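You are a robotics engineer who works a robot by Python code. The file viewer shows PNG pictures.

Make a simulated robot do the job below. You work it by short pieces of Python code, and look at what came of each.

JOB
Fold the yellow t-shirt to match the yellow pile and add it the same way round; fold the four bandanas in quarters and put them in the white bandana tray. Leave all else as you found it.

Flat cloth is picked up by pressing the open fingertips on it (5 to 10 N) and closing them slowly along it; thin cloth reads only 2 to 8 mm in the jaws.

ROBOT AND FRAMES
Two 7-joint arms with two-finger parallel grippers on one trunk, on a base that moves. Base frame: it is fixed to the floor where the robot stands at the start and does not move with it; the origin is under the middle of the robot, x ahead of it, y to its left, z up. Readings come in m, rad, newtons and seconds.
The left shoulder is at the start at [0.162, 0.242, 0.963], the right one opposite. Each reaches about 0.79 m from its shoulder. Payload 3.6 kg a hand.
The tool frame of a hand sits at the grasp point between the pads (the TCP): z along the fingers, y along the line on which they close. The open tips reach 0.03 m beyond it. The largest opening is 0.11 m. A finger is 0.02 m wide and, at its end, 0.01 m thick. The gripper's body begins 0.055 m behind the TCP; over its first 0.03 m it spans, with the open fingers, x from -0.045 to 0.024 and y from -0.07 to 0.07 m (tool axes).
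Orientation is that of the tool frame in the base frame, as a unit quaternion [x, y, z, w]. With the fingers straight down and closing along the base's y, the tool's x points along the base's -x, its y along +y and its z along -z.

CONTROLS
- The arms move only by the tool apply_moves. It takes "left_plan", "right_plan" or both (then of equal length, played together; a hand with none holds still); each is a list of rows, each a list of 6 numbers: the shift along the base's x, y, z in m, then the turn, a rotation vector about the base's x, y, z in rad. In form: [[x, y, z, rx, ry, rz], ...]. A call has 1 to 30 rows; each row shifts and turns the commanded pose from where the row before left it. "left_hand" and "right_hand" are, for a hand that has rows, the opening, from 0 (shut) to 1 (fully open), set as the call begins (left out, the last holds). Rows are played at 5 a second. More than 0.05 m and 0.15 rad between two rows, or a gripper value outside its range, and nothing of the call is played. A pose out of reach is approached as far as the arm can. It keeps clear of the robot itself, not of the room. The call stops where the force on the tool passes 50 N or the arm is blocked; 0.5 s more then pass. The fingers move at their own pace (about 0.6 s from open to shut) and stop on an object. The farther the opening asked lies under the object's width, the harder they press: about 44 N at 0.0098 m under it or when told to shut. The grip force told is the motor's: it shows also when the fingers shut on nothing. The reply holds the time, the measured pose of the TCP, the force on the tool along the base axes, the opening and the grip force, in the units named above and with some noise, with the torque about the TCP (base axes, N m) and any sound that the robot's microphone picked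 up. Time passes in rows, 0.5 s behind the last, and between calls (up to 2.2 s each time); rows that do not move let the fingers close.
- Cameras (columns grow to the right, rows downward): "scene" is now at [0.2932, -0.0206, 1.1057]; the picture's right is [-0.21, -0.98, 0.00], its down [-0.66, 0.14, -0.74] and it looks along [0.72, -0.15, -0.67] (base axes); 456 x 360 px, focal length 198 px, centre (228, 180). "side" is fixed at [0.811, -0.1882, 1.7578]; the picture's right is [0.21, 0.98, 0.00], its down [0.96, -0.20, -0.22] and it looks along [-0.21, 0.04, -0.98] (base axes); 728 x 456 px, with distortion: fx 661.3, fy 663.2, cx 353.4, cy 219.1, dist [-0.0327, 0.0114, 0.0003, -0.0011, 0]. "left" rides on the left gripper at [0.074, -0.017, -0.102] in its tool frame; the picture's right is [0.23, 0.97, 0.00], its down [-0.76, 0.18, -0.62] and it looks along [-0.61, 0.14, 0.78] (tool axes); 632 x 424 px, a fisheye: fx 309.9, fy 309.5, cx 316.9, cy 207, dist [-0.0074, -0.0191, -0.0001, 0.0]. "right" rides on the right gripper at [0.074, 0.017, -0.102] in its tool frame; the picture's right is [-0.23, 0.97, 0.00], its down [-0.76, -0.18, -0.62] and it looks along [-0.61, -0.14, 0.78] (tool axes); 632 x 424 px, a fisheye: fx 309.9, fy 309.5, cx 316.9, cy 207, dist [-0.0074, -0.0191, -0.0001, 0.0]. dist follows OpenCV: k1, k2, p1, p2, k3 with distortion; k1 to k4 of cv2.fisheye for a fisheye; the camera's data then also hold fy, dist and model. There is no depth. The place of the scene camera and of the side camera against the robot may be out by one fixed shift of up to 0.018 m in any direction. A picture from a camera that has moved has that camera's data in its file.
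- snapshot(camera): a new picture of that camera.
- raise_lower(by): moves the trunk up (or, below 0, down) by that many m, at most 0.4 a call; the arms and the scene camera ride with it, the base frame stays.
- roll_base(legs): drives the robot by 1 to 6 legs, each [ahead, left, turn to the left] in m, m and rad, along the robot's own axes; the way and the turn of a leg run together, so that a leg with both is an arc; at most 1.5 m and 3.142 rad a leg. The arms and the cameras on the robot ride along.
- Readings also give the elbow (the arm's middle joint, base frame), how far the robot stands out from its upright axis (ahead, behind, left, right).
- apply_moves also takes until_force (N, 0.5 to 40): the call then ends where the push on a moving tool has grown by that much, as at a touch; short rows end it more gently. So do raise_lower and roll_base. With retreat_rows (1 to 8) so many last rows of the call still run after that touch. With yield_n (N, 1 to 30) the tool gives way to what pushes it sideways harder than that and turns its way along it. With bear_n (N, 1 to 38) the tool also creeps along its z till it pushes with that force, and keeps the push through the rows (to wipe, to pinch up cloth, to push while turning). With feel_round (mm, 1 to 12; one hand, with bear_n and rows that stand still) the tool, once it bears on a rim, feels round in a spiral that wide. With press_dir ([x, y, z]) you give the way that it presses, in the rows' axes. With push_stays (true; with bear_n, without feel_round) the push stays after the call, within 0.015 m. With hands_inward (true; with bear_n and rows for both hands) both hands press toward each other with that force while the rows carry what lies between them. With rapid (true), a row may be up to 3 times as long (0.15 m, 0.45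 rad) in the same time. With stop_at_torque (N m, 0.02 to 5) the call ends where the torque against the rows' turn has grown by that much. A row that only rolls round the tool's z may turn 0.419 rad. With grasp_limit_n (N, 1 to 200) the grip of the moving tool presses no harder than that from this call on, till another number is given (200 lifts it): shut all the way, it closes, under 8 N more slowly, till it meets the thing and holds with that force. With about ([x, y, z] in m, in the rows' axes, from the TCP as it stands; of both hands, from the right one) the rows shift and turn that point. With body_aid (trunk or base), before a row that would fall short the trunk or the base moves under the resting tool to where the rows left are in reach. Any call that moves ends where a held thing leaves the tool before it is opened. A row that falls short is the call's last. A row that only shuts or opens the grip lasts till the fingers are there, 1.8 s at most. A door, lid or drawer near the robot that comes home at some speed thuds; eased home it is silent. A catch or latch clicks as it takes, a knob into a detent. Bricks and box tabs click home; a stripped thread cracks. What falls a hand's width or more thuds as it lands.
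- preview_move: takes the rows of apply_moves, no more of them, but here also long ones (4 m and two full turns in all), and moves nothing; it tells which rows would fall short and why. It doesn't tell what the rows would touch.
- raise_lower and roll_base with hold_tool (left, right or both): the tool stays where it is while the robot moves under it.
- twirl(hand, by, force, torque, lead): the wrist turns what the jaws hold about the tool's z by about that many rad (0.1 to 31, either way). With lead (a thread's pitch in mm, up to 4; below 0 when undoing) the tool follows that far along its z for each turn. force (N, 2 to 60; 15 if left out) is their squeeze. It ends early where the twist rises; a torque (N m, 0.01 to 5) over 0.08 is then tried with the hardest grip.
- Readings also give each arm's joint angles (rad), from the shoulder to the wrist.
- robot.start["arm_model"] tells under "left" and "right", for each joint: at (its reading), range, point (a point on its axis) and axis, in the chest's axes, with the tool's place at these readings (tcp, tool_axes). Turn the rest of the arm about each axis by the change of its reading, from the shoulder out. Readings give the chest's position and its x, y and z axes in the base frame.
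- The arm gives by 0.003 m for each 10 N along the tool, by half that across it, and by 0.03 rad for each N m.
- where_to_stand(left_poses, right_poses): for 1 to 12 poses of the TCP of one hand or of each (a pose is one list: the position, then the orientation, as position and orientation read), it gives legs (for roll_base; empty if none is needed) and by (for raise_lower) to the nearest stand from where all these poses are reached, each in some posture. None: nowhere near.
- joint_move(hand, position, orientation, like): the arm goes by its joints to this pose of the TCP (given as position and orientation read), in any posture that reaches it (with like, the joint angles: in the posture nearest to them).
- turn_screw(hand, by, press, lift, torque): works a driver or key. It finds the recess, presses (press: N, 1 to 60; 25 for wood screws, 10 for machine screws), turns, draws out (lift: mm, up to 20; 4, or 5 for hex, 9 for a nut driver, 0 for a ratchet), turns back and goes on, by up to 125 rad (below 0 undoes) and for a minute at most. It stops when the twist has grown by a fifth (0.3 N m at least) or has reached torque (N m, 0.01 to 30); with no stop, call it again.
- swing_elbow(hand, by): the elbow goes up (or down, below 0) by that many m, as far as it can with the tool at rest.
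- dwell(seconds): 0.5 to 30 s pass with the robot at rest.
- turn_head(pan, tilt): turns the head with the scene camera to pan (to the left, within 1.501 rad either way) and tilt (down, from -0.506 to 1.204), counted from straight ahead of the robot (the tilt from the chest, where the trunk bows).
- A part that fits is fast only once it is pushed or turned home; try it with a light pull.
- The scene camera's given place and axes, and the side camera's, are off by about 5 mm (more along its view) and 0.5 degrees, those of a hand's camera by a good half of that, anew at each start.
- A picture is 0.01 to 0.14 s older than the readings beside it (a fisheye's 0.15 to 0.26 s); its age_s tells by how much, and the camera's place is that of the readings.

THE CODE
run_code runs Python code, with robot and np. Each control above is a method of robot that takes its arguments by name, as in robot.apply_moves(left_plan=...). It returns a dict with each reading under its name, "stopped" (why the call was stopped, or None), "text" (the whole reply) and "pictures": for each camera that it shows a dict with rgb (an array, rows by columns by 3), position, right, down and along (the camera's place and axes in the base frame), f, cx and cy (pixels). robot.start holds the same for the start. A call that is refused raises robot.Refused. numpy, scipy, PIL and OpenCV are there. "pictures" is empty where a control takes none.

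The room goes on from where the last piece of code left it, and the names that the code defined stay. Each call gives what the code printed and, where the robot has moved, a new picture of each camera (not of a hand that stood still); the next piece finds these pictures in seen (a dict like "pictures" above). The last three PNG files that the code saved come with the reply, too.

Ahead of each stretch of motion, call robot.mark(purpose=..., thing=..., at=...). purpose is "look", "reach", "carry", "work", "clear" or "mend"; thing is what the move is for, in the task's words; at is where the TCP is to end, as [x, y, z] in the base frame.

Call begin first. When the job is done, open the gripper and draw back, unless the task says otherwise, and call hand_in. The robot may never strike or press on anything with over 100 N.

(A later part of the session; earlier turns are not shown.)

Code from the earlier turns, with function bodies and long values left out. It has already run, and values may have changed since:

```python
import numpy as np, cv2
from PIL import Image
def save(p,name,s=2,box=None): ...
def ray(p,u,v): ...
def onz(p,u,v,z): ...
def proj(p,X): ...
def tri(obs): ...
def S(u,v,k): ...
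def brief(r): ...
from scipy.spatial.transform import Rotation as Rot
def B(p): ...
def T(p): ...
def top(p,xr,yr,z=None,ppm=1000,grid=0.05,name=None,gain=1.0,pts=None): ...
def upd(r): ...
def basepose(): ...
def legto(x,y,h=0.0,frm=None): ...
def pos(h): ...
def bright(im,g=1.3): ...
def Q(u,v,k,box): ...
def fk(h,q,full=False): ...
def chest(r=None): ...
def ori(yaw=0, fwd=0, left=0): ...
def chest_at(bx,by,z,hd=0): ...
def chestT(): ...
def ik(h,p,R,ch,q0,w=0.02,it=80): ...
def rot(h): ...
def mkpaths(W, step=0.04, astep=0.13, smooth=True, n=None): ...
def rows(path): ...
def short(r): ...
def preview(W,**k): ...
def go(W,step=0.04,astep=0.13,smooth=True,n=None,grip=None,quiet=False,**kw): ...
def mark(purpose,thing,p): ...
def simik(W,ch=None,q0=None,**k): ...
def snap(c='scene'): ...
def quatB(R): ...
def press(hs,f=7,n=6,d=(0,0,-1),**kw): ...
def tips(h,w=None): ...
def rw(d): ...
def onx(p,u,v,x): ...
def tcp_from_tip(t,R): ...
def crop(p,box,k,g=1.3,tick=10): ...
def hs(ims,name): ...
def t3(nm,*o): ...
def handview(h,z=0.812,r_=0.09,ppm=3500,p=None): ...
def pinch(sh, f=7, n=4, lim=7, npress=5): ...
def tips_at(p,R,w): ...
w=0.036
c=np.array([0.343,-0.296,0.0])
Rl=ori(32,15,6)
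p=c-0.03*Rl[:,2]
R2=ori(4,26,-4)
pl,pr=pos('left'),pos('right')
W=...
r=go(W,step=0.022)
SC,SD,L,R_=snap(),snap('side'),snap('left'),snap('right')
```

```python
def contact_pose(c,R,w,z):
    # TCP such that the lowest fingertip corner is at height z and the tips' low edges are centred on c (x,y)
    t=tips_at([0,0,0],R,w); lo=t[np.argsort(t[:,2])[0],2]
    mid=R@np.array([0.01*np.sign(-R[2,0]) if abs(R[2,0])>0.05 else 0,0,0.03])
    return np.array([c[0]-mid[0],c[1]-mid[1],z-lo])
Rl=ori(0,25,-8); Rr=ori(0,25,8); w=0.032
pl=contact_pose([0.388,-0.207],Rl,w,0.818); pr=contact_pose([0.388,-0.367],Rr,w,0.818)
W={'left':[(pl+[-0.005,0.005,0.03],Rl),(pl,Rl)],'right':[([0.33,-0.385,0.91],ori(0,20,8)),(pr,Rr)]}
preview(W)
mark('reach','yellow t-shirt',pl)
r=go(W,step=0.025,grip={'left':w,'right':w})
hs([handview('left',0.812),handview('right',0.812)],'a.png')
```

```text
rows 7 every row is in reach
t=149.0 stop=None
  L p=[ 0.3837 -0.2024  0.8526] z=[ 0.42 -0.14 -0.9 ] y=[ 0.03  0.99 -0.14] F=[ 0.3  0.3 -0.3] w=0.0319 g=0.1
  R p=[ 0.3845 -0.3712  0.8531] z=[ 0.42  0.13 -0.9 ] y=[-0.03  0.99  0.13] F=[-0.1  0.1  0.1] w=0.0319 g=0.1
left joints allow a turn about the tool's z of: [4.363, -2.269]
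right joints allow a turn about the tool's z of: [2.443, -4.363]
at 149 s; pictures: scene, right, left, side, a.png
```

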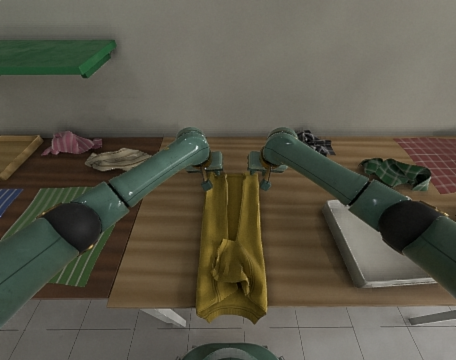

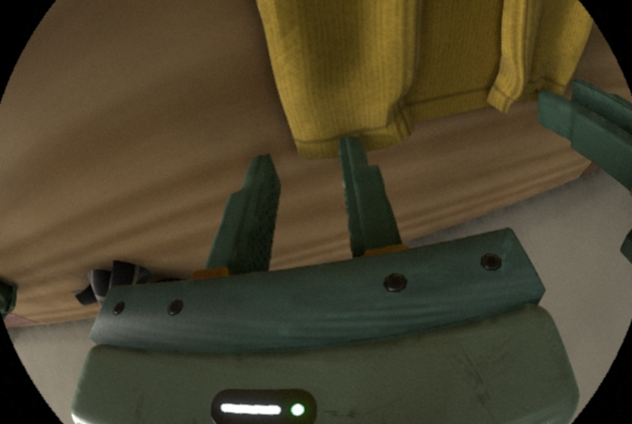

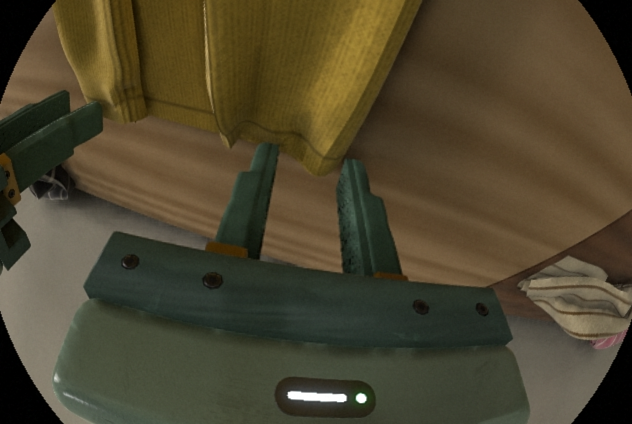

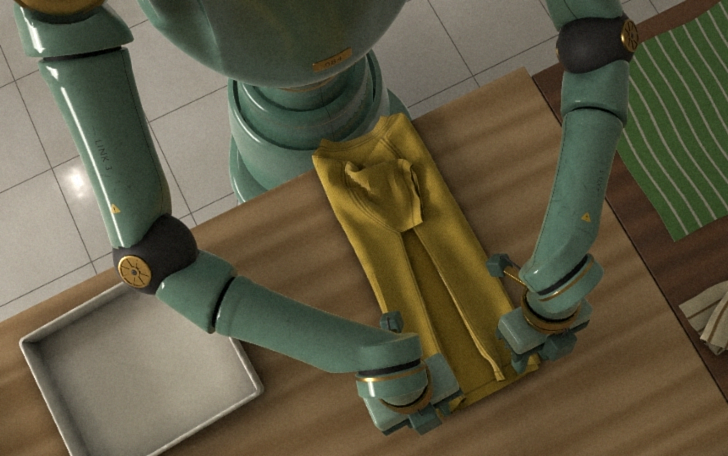

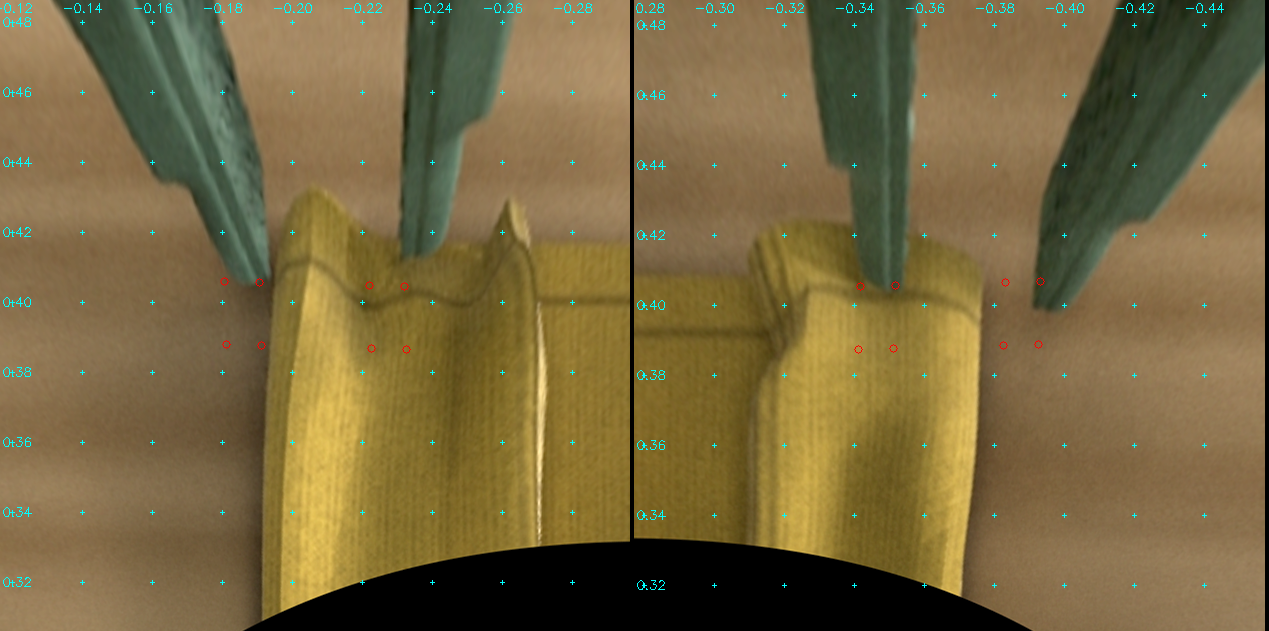

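```python
go({'left':[(pos('left')+[0.002,0.005,-0.008],Rl)],'right':[(pos('right')+[0.001,0.003,-0.008],Rr)]},n=2,quiet=True)
r=pinch({'left':[0,-0.008,0],'right':[0,0.008,0]},f=6,n=7,npress=6)
r=upd(robot.apply_moves(left_plan=[[0]*6],right_plan=[[0]*6],left_hand=0,right_hand=0,grasp_limit_n=30)); short(r)
```

```text
press [('left', np.float64(0.8369), 7.3), ('right', np.float64(0.8392), 7.5)] None
t=153.6 stop=None
  L p=[ 0.3852 -0.2065  0.8368] z=[ 0.42 -0.14 -0.9 ] y=[ 0.03  0.99 -0.14] F=[-0.1 -0.1  6. ] w=0.0043 g=8.6
  R p=[ 0.3846 -0.3596  0.8387] z=[ 0.43  0.14 -0.89] y=[-0.03  0.99  0.14] F=[ 0.3 -1.3  6.5] w=0.002 g=43.6
left joints allow a turn about the tool's z of: [4.363, -2.269]
right joints allow a turn about the tool's z of: [2.443, -4.363]
t=154.5 stop=None
  L p=[ 0.3852 -0.2067  0.8368] z=[ 0.42 -0.14 -0.9 ] y=[ 0.03  0.99 -0.14] F=[-0.3  0.5  5.9] w=0.0038 g=27.2
  R p=[ 0.3845 -0.3592  0.8388] z=[ 0.42  0.14 -0.9 ] y=[-0.03  0.99  0.14] F=[ 0.  -1.4  5.1] w=0.0023 g=27.2
left joints allow a turn about the tool's z of: [4.363, -2.269]
right joints allow a turn about the tool's z of: [2.443, -4.363]
at 155 s; pictures: scene, right, left, side
```

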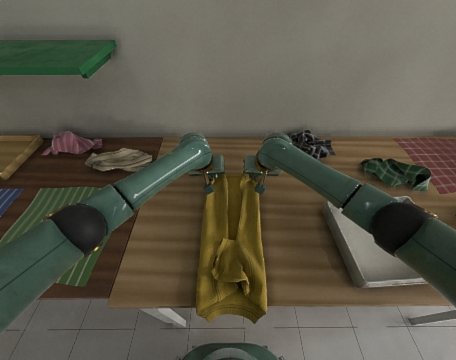

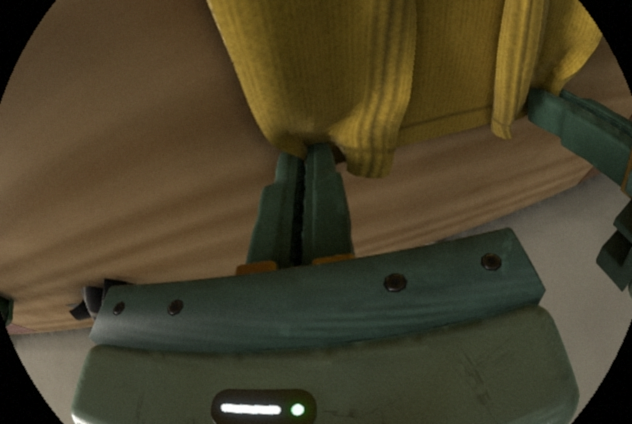

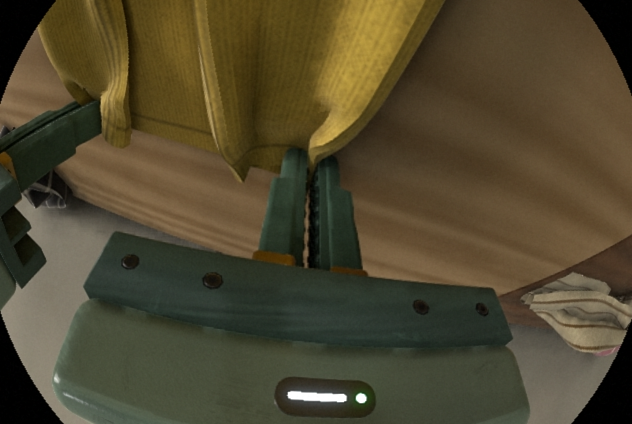

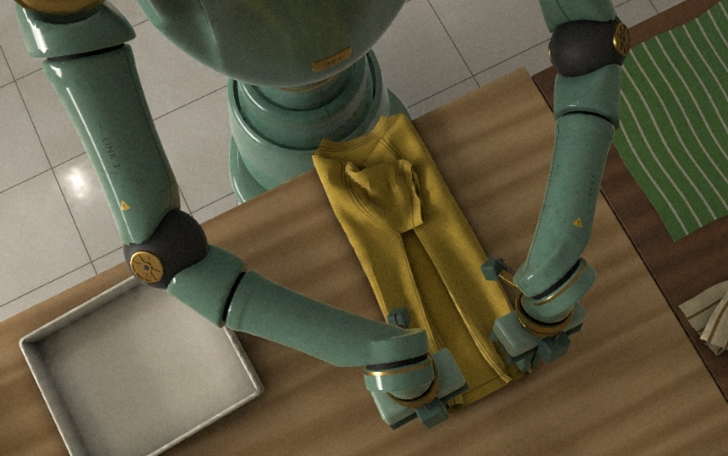

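```python
def tip(h): return pos(h)+0.03*rot(h)[:,2]
yl,yr=tip('left')[1],tip('right')[1]; print(tip('left'),tip('right'))
W={}
for h,y,s in (('left',yl,-1),('right',yr,1)):
    R1=ori(0,32,s*8); R2=ori(0,45,s*8)
    W[h]=[(tcp_from_tip([0.381,y+0.002,0.865],R1),R1),(tcp_from_tip([0.31,y+0.004,0.945],R2),R2)]
preview(W)
mark('work','yellow t-shirt',[-0.02,yl,0.85])
r=go(W,step=0.018)
```

```text
[ 0.3979 -0.2109  0.8099] [ 0.3973 -0.3551  0.8119]
rows 5 every row is in reach
t=157.0 stop=None
  L p=[ 0.2898 -0.2014  0.9624] z=[ 0.71 -0.12 -0.7 ] y=[ 0.05  0.99 -0.12] F=[ 0.1  0.5 -1.2] w=0.0035 g=27.5
  R p=[ 0.2892 -0.3557  0.9632] z=[ 0.7   0.12 -0.7 ] y=[-0.05  0.99  0.12] F=[-0.1  0.  -0.2] w=0.0023 g=27.0
left joints allow a turn about the tool's z of: [5.585, -2.094]
right joints allow a turn about the tool's z of: [2.094, -5.585]
at 157 s; pictures: scene, right, left, side
```

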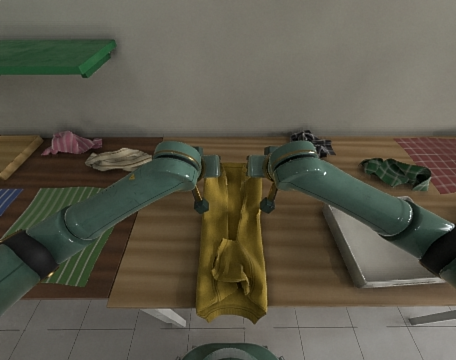

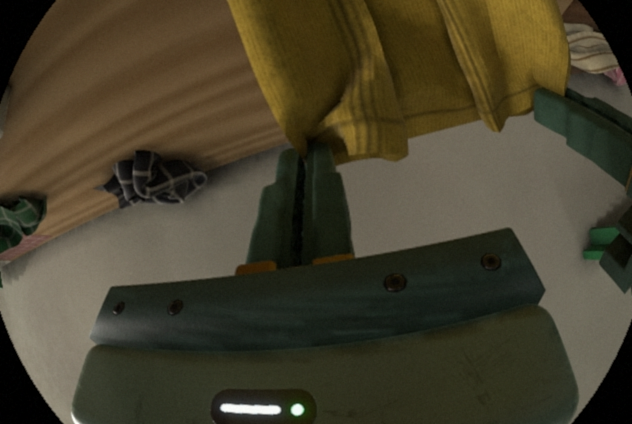

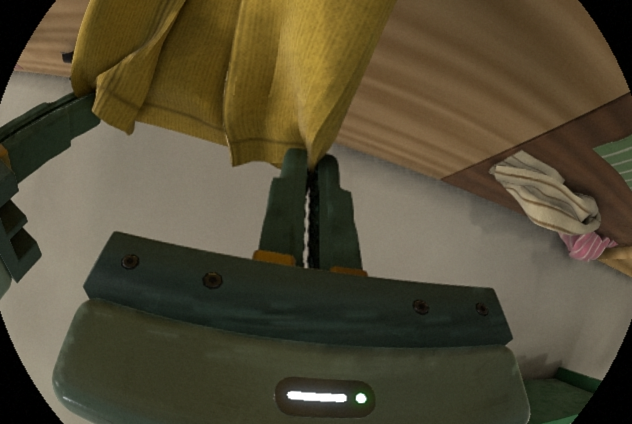

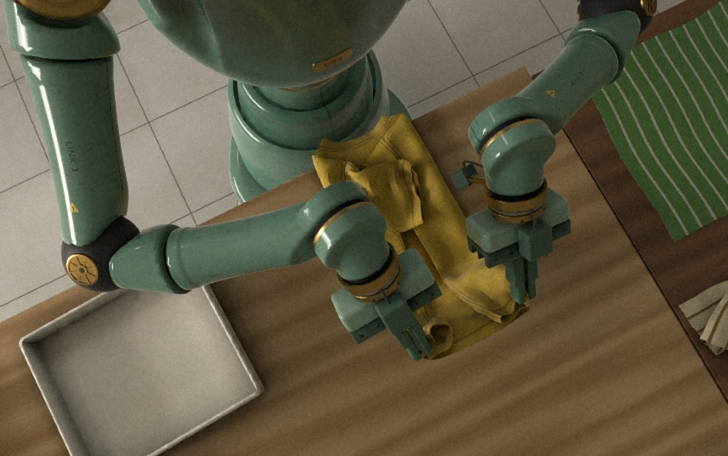

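```python
r=upd(robot.roll_base(legs=[legto(-0.445,-0.278)])); print(basepose(),tip('left'),tip('right'))
W={}
for h,y,s in (('left',-0.204,-1),('right',-0.349,1)):
    R1=ori(0,60,s*8); R2=ori(0,80,s*8)
    W[h]=[(tcp_from_tip([0.06,y,0.90],R1),R1),(tcp_from_tip([0.022,y,0.845],R2),R2)]
preview(W)
r=go(W,step=0.015,astep=0.08)
SC,SD=snap(),snap('side')
hs([top(SC,(-0.1,0.3),(-0.42,-0.15),ppm=2000,gain=1.3,z=0.825),top(SD,(-0.1,0.3),(-0.42,-0.15),ppm=2000,gain=1.3,z=0.825)],'a.png')
```

```text
[-0.444  -0.2774 -0.0097] [ 0.1144 -0.2066  0.9412] [ 0.1132 -0.3534  0.9416]
rows 5 every row is in reach
t=162.1 stop=None
  L p=[-0.0084 -0.2012  0.8503] z=[ 0.98 -0.11 -0.17] y=[ 0.09  0.99 -0.1 ] F=[ 0.1  0.8 -0.3] w=0.0035 g=26.9
  R p=[-0.0077 -0.3517  0.8507] z=[ 0.98  0.11 -0.17] y=[-0.09  0.99  0.09] F=[-0.4  0.   0.2] w=0.0023 g=27.9
left joints allow a turn about the tool's z of: [6.283, -1.745]
right joints allow a turn about the tool's z of: [1.745, -6.283]
at 163 s; pictures: scene, right, left, side, a.png
```

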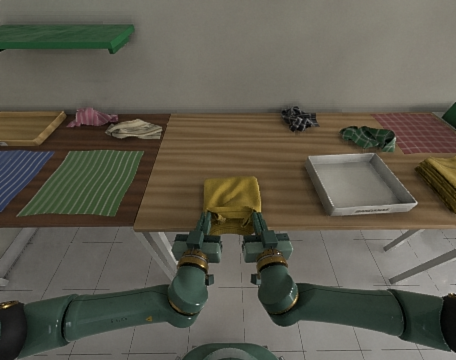

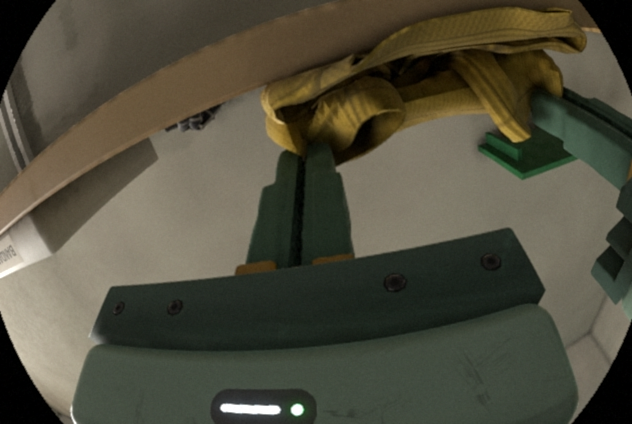

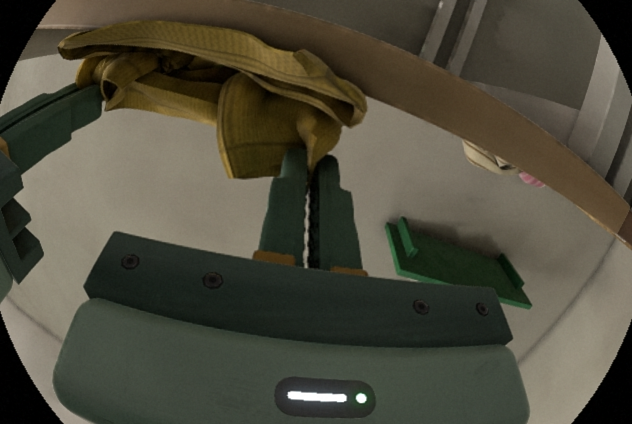

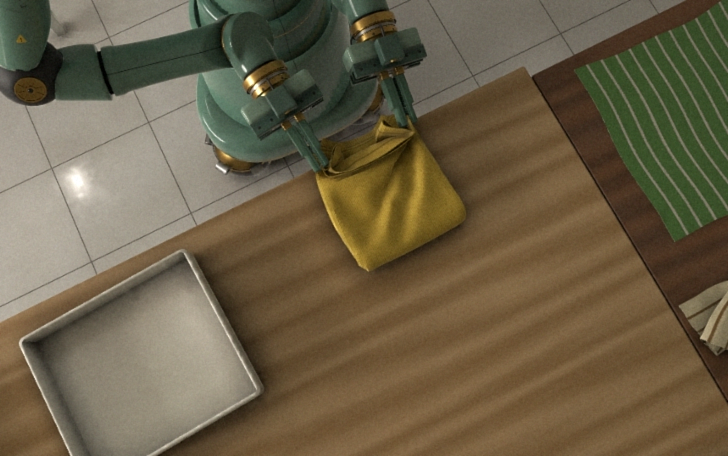

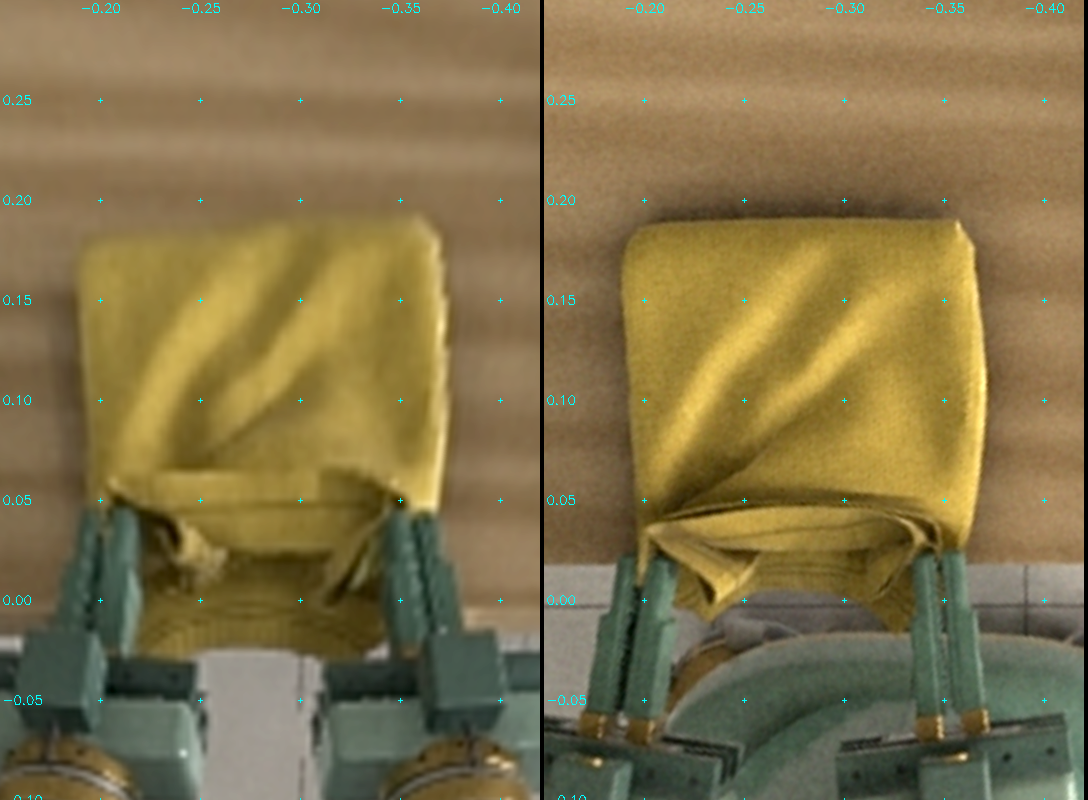

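```python
def ori2(yaw=0,fwd=0,out=0):
    # yaw about up, pitch forward, then swing about the pitched tool's x so that the fingers point left by `out`
    R=ori(yaw,fwd); return R@Rot.from_rotvec([np.radians(-out),0,0]).as_matrix()
print(ori2(0,90,8)[:,2],ori2(0,0,8)[:,2])
W={}
for h,y,s in (('left',-0.203,-1),('right',-0.351,1)):
    R1=ori2(0,100,s*7); R2=ori2(0,124,s*7)
    W[h]=[(tcp_from_tip([0.016,y,0.846],R1),R1),(tcp_from_tip([0.004,y,0.843],R2),R2)]
preview(W,astep=0.14)
```

```text
[ 0.9903  0.1392 -0.    ] [ 0.      0.1392 -0.9903]
rows 6 every row is in reach
at 167 s; pictures: scene, side
```

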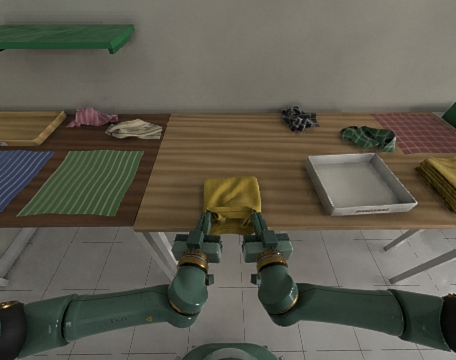

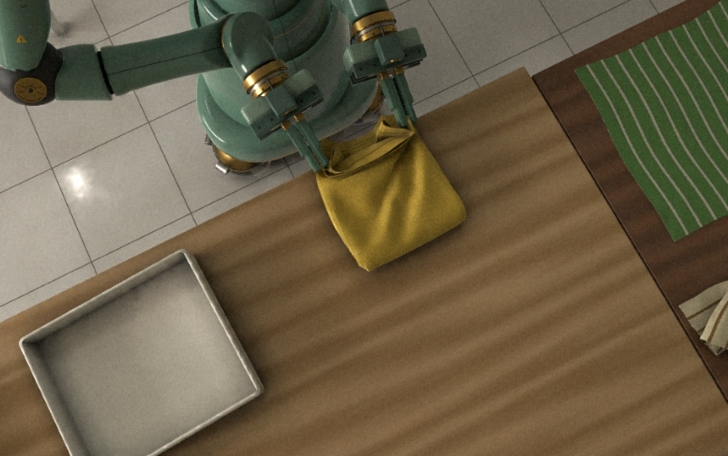

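```python
r=go(W,astep=0.14)
SC,SD=snap(),snap('side')
hs([top(SC,(-0.1,0.3),(-0.42,-0.15),ppm=2000,gain=1.3,z=0.825),top(SD,(-0.1,0.3),(-0.42,-0.15),ppm=2000,gain=1.3,z=0.825)],'a.png')
```

```text
t=172.2 stop=None
  L p=[-0.0205 -0.1995  0.8257] z=[ 0.82 -0.11  0.56] y=[0.1  0.99 0.06] F=[-0.8  0.6  0. ] w=0.0035 g=27.5
  R p=[-0.021  -0.3543  0.8261] z=[0.82 0.12 0.56] y=[-0.1   0.99 -0.06] F=[-0.7 -0.  -0.3] w=0.0023 g=27.2
left joints allow a turn about the tool's z of: [6.283, 0.0]
right joints allow a turn about the tool's z of: [0.0, -6.283]
at 173 s; pictures: scene, right, left, side, a.png
```

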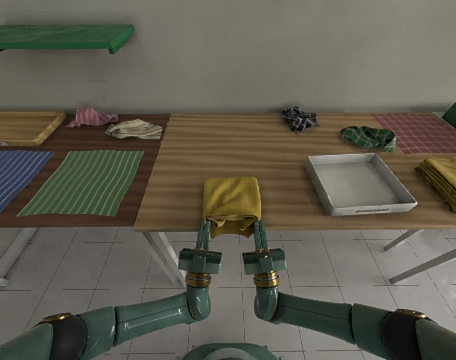

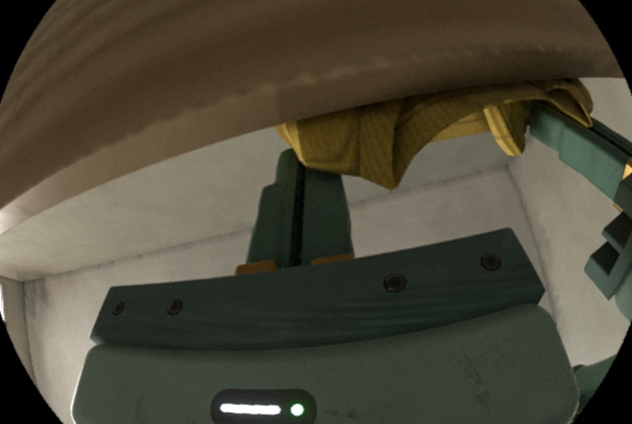

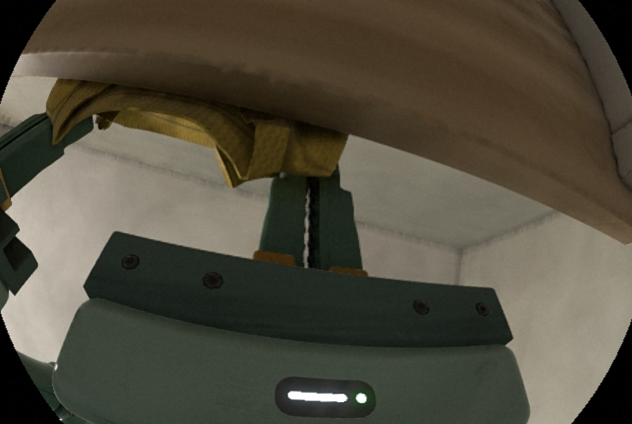

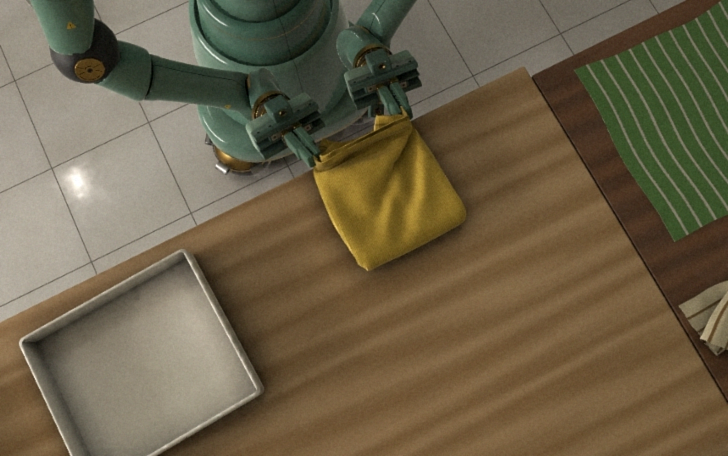

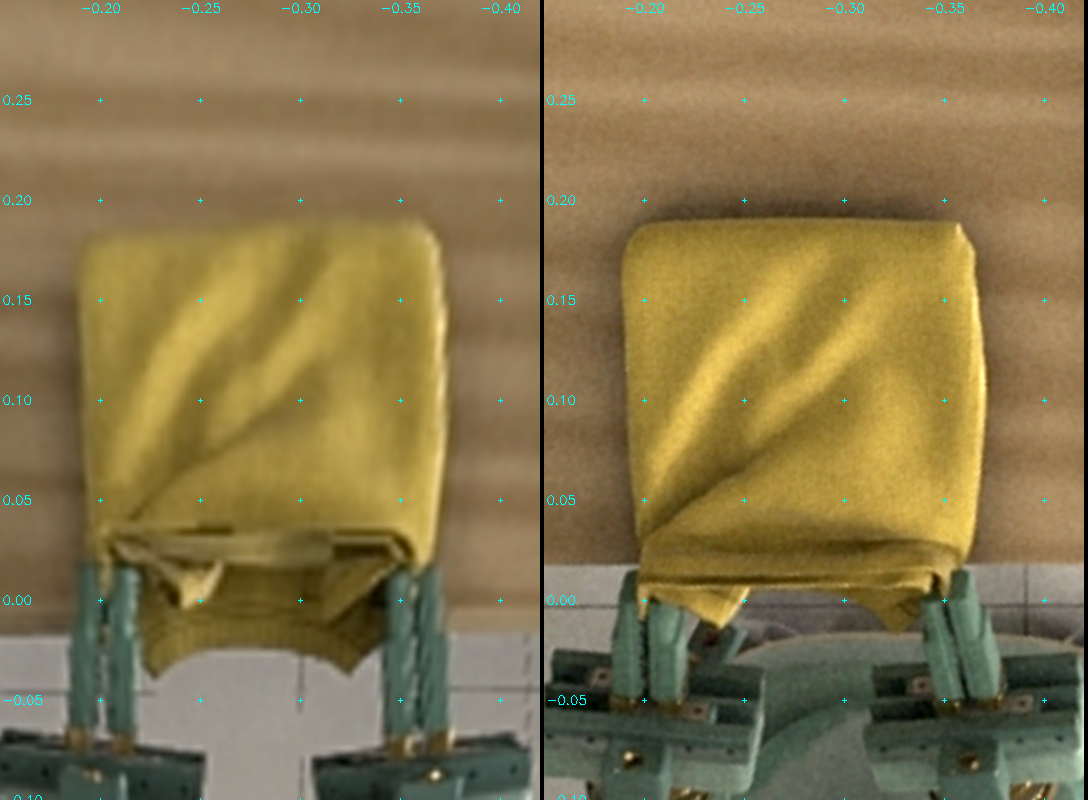

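```python
W={}
for h,y,s in (('left',-0.202,-1),('right',-0.352,1)):
    R2=ori2(0,123,s*7); W[h]=[(tcp_from_tip([-0.009,y,0.840],R2),R2)]
go(W,n=2,quiet=True)
mark('clear','yellow t-shirt',[-0.10,-0.19,0.83])
upd(robot.apply_moves(left_plan=[[0]*6]*2,right_plan=[[0]*6]*2,left_hand=0.22,right_hand=0.22))
def orih(s,inw=0,pitch=90):
    # s=+1 left, -1 right: fingers forward (pitch), closing in the vertical plane, camera outward, fingers swung inward by inw
    R=ori(-90*s,pitch); return R@Rot.from_rotvec([0,np.radians(-inw),0]).as_matrix()
print(orih(1,20),orih(-1,20))
W={}
for h,s in (('left',1),('right',-1)):
    p0=pos(h); R2=rot(h); Rm=ori2(0,105,-s*10)
    W[h]=[(p0+[-0.03,s*0.004,-0.006],R2),([-0.085,-0.277+s*0.105,0.825],Rm),([-0.10,-0.277+s*0.095,0.83],orih(s,22,85))]
preview(W,astep=0.14)
```

```text
[[ 0.342   0.      0.9397]
 [ 0.9397  0.     -0.342 ]
 [-0.      1.     -0.    ]] [[ 0.342  -0.      0.9397]
 [-0.9397  0.      0.342 ]
 [-0.     -1.     -0.    ]]
rows 14 every row is in reach
at 177 s; pictures: scene, right, left, side
```

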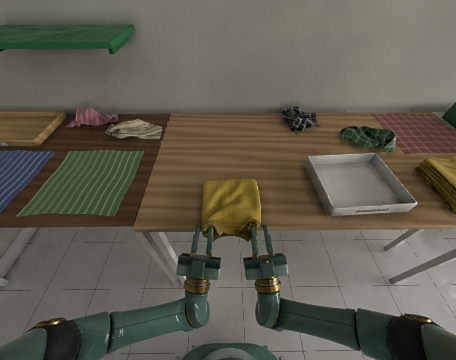

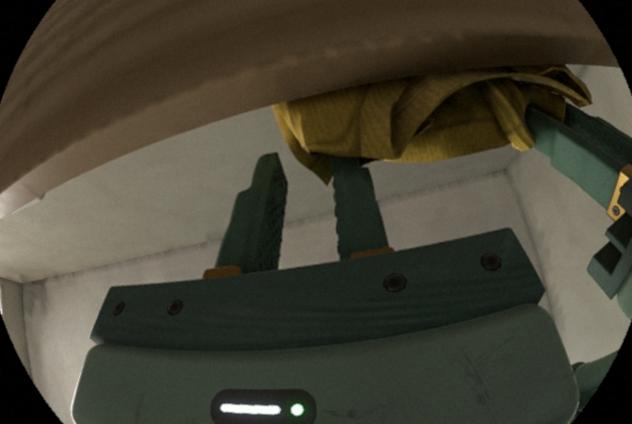

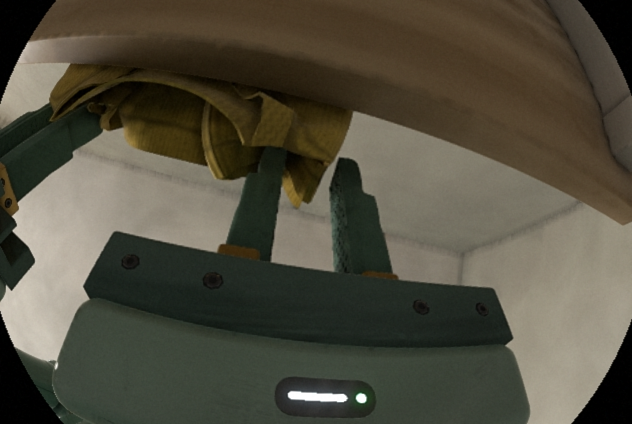

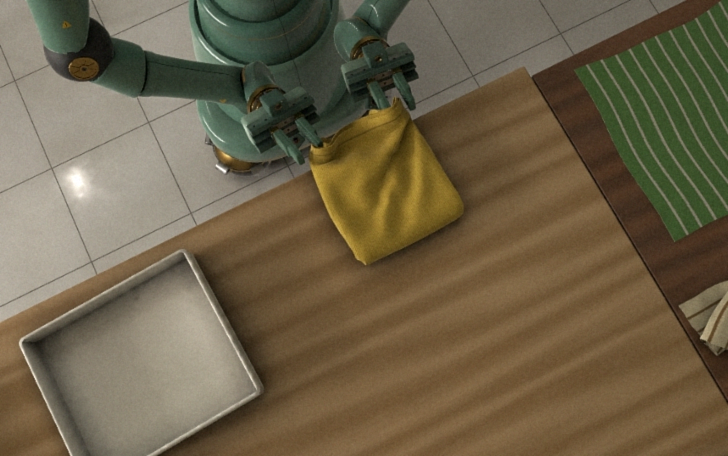

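```python
r=go(W,astep=0.14,step=0.03)
SC,SD,L,R_=snap(),snap('side'),snap('left'),snap('right')
hs([top(SC,(-0.1,0.25),(-0.42,-0.15),ppm=2000,gain=1.3,z=0.82),top(SD,(-0.1,0.25),(-0.42,-0.15),ppm=2000,gain=1.3,z=0.82)],'a.png')
```

```text
t=180.4 stop=None
  L p=[-0.1    -0.1816  0.8303] z=[ 0.92 -0.38 -0.09] y=[0.09 0.   1.  ] F=[-0.2  1.1 -0.1] w=0.0246 g=0.0
  R p=[-0.1005 -0.3726  0.8304] z=[ 0.92  0.38 -0.09] y=[-0.09  0.   -1.  ] F=[-0.7  0.2  0. ] w=0.0241 g=0.0
left joints allow a turn about the tool's z of: [4.538, -2.443]
right joints allow a turn about the tool's z of: [2.443, -4.363]
at 180 s; pictures: scene, right, left, side, a.png
```

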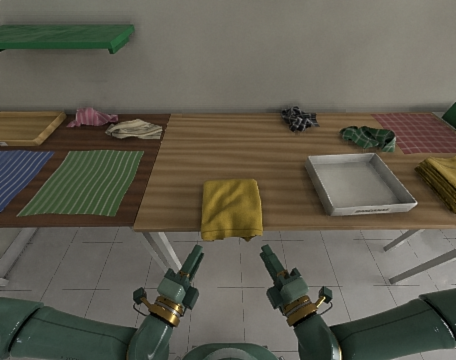

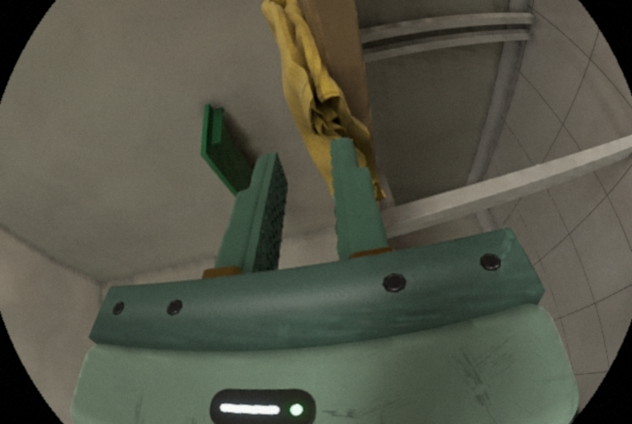

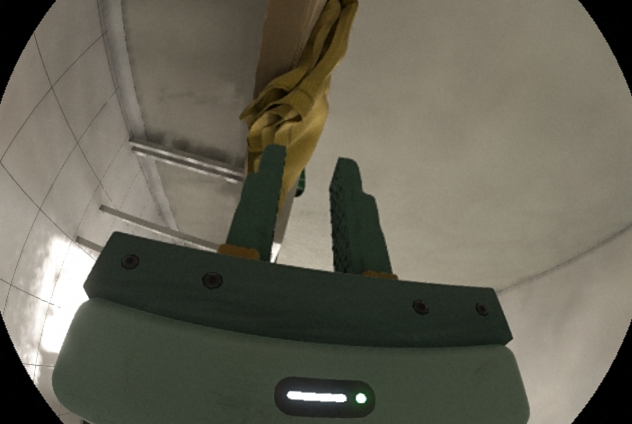

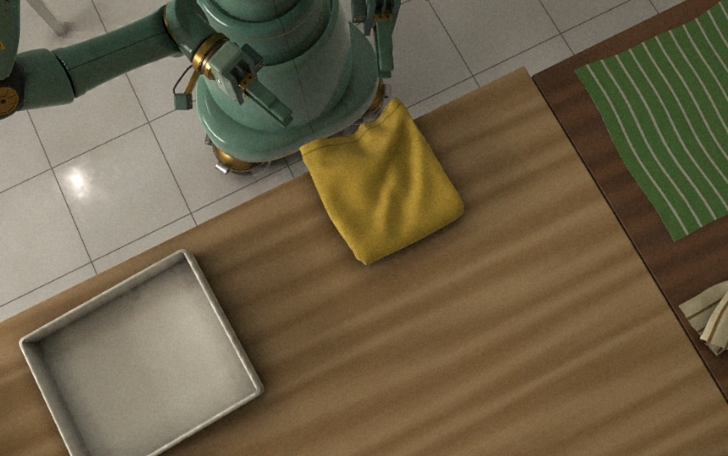

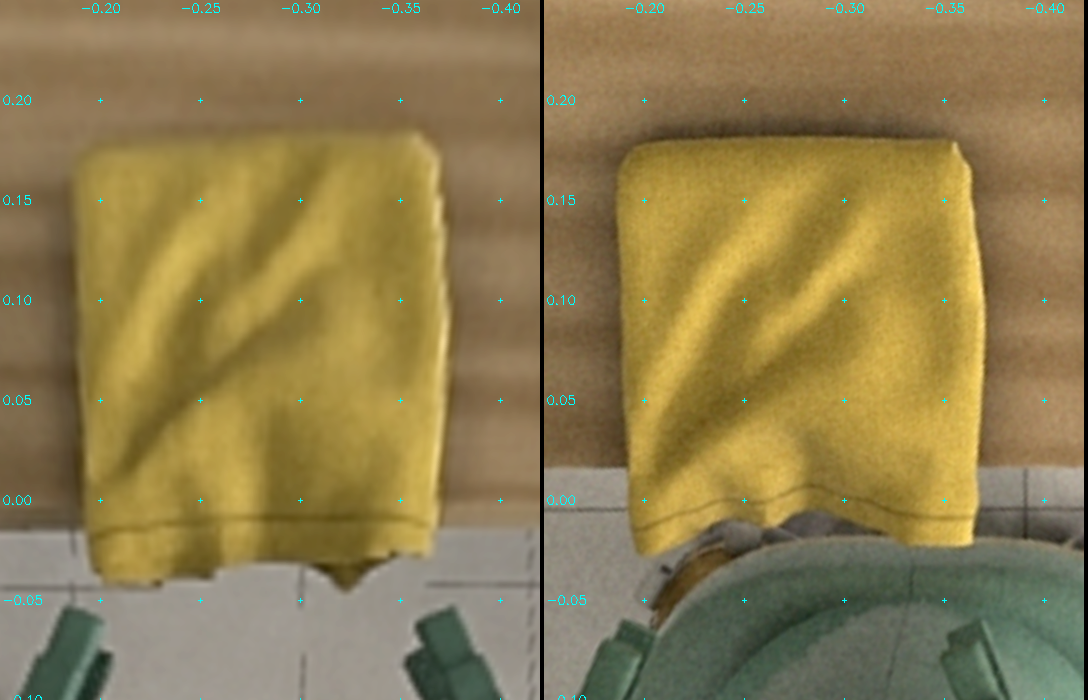

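```python
def front(p,x,yr,zr,ppm=4000,pts=None,g=1.6):
    zs=np.arange(zr[1],zr[0],-1/ppm); ys=np.arange(yr[1],yr[0],-1/ppm); Y,Z=np.meshgrid(ys,zs)
    uv=proj(p,B(np.stack([np.full_like(Y,x),Y,Z],-1))).astype(np.float32)
    im=np.ascontiguousarray(bright(cv2.remap(p['rgb'],uv[...,0],uv[...,1],cv2.INTER_CUBIC),g)); gr=0.02 if ppm>2000 else 0.05
    for z in np.arange(np.ceil(zr[0]/gr)*gr,zr[1],gr):
        r_=int((zr[1]-z)*ppm); cv2.putText(im,f'{z:.2f}',(2,r_+4),0,0.42,(0,255,255),1)
        for y in np.arange(np.ceil(yr[0]/gr)*gr,yr[1],gr): cv2.drawMarker(im,(int((yr[1]-y)*ppm),r_),(0,255,255),cv2.MARKER_CROSS,5,1)
    for y in np.arange(np.ceil(yr[0]/gr)*gr,yr[1],gr): cv2.putText(im,f'{y:.2f}',(int((yr[1]-y)*ppm)-20,12),0,0.42,(0,255,255),1)
    return im
Image.fromarray(np.vstack([front(L,-0.015,(-0.42,-0.14),(0.75,0.87)),front(R_,-0.015,(-0.42,-0.14),(0.75,0.87))])).save('a.png')
hs([crop(L,(220,0,380,210),4,1.6),crop(R_,(240,0,400,210),4,1.6)],'b.png')
```

```text
at 180 s; pictures: a.png, b.png
```

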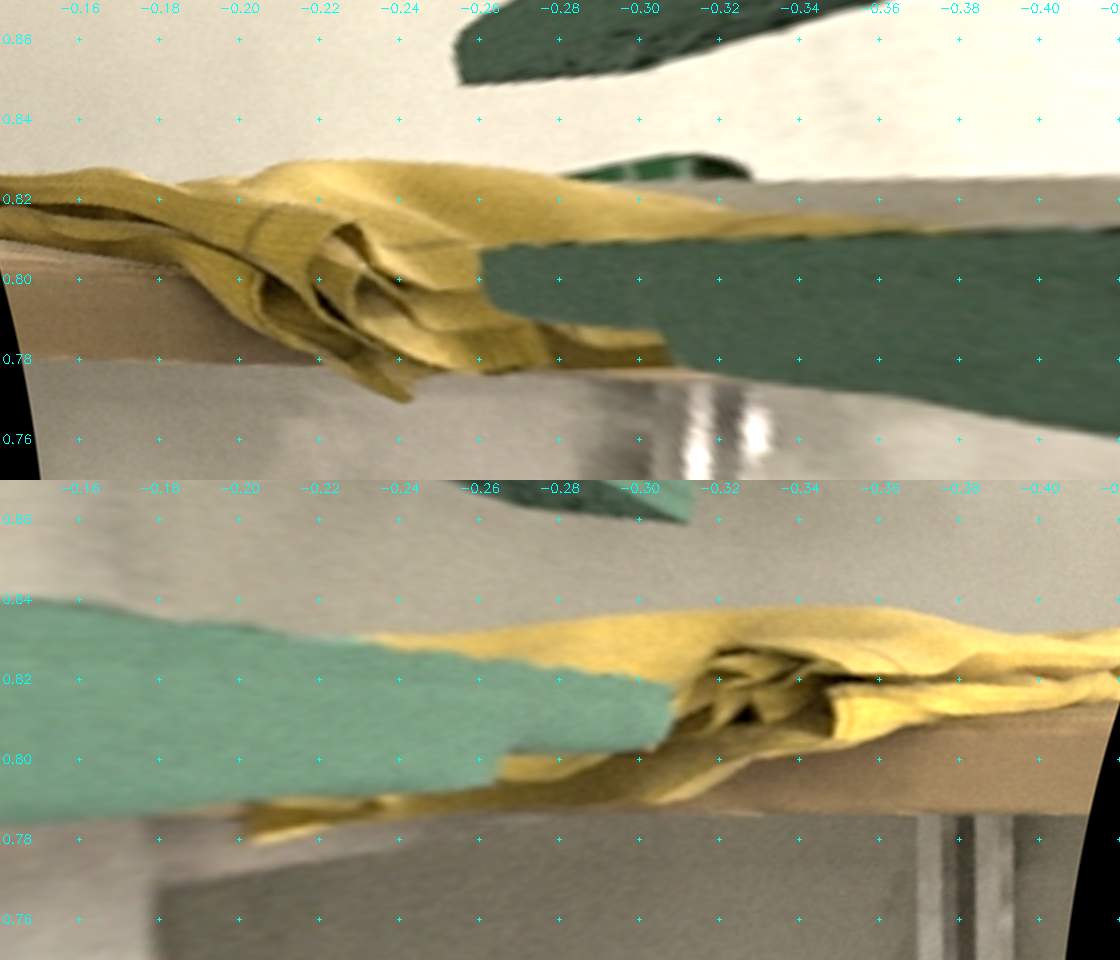

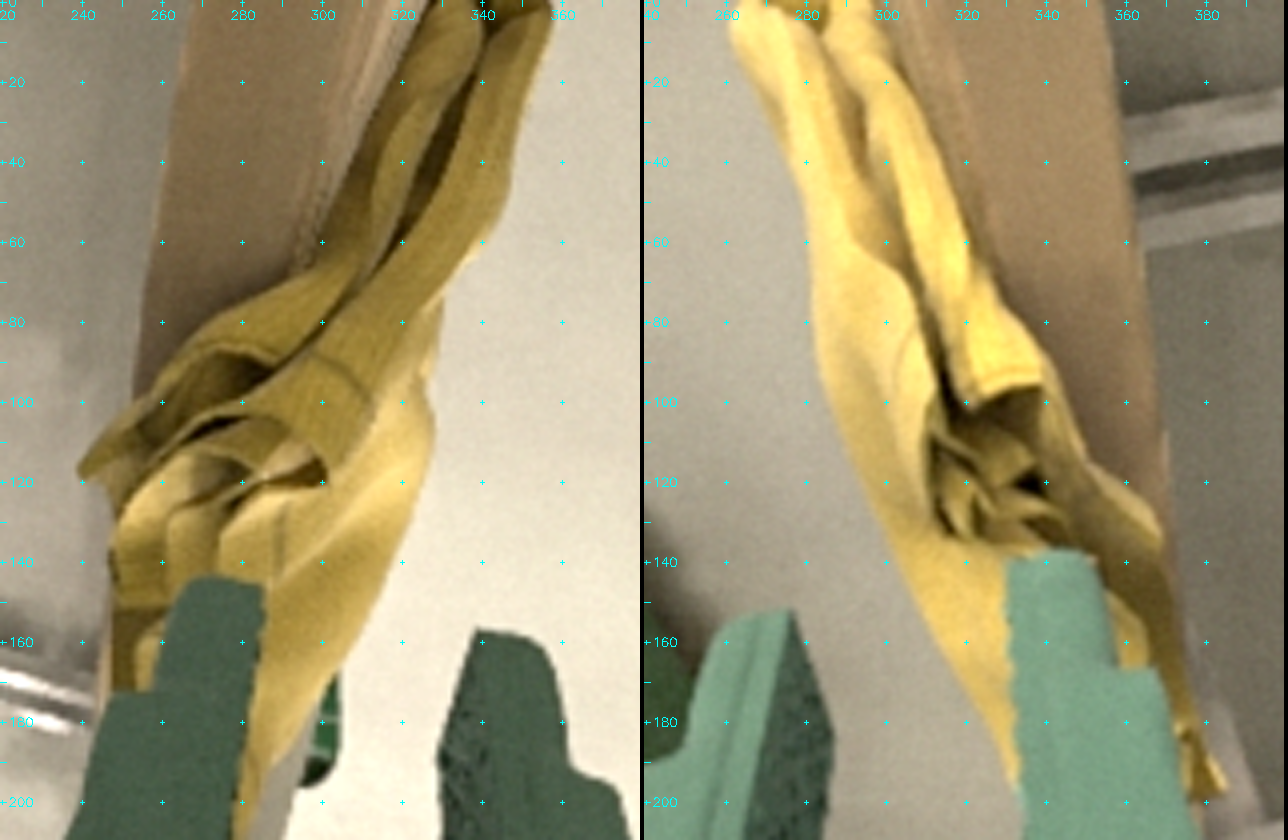

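```python
W={}
for h,s,y in (('left',1,-0.223),('right',-1,-0.332)):
    R=orih(s,22,88); t=np.array([-0.006,y,0.809])
    W[h]=[(tcp_from_tip(t-0.04*R[:,2],R),R),(tcp_from_tip(t,R),R)]
preview(W)
mark('reach','yellow t-shirt',W['left'][-1][0])
r=go(W,step=0.012,grip={'left':0.088,'right':0.088})
print(tips('left').max(0),tips('right').max(0))
top(snap('side'),(-0.1,0.25),(-0.42,-0.15),ppm=2400,gain=1.3,z=0.82,name='a.png');
```

```text
rows 2 every row is in reach
t=182.3 stop=None
  L p=[-0.0338 -0.2123  0.8098] z=[ 0.93 -0.37 -0.03] y=[0.03 0.   1.  ] F=[-0.3  0.9 -0.2] w=0.0876 g=0.1
  R p=[-0.0337 -0.3421  0.8095] z=[ 0.93  0.37 -0.03] y=[-0.03  0.   -1.  ] F=[-0.7  0.2  0. ] w=0.0876 g=0.0
left joints allow a turn about the tool's z of: [4.538, -2.269]
right joints allow a turn about the tool's z of: [2.269, -4.538]
[-0.0005 -0.214   0.8629] [-0.0004 -0.3215  0.8625]
at 182 s; pictures: scene, right, left, side, a.png
```

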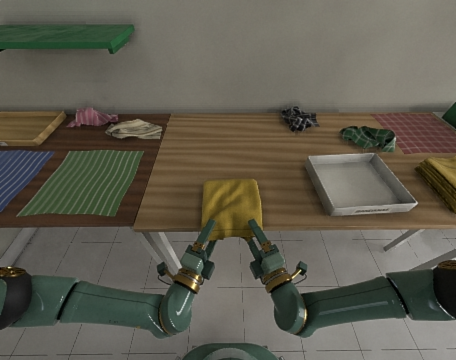

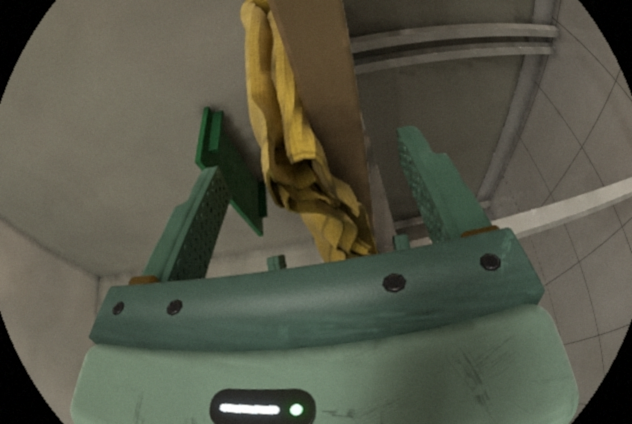

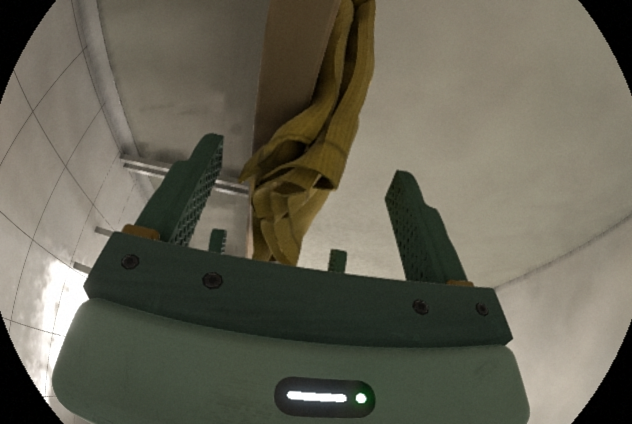

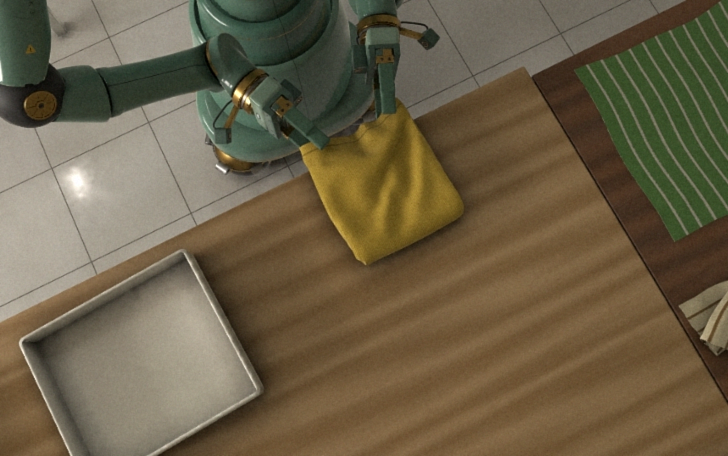

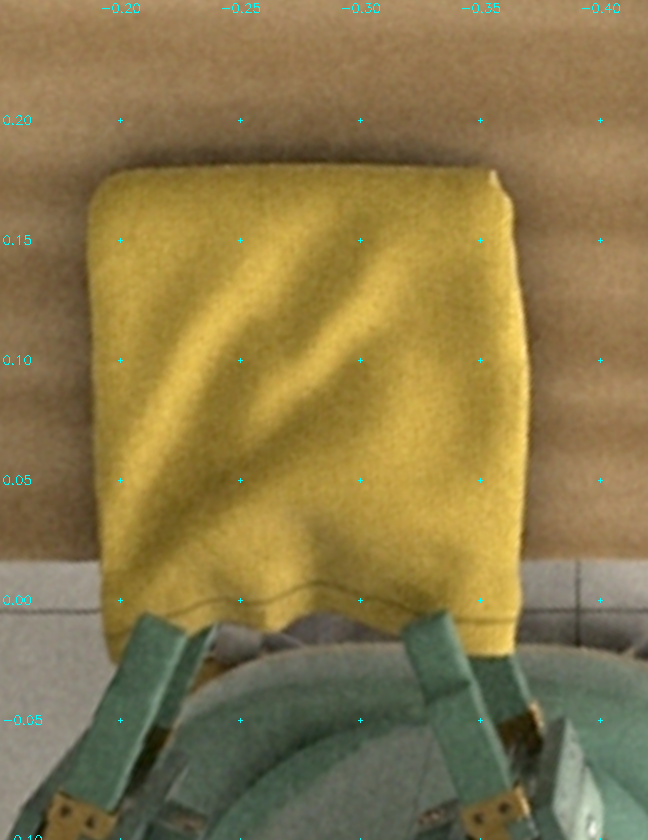

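```python
r=upd(robot.apply_moves(left_plan=[rw([0.002,0.001,0.001])]+[rw([0,0,0.0006])]*4+[[0]*6]*2,right_plan=[rw([0.002,-0.001,0.001])]+[rw([0,0,0.0006])]*4+[[0]*6]*2,left_hand=0,right_hand=0,grasp_limit_n=30)); short(r)
L,R_=snap('left'),snap('right')
hs([crop(L,(220,0,400,250),3,1.6),crop(R_,(220,0,400,250),3,1.6)],'b.png')
```

```text
t=184.5 stop=None
  L p=[-0.0315 -0.2108  0.8135] z=[ 0.93 -0.37 -0.03] y=[0.03 0.   1.  ] F=[-0.5  0.9  0. ] w=0.0104 g=1.1
  R p=[-0.0312 -0.3436  0.8136] z=[ 0.93  0.37 -0.03] y=[-0.04  0.   -1.  ] F=[-0.8 -0.2 -0.4] w=0.0107 g=1.4
left joints allow a turn about the tool's z of: [4.538, -2.443]
right joints allow a turn about the tool's z of: [2.269, -4.538]
at 186 s; pictures: scene, right, left, side, b.png
```

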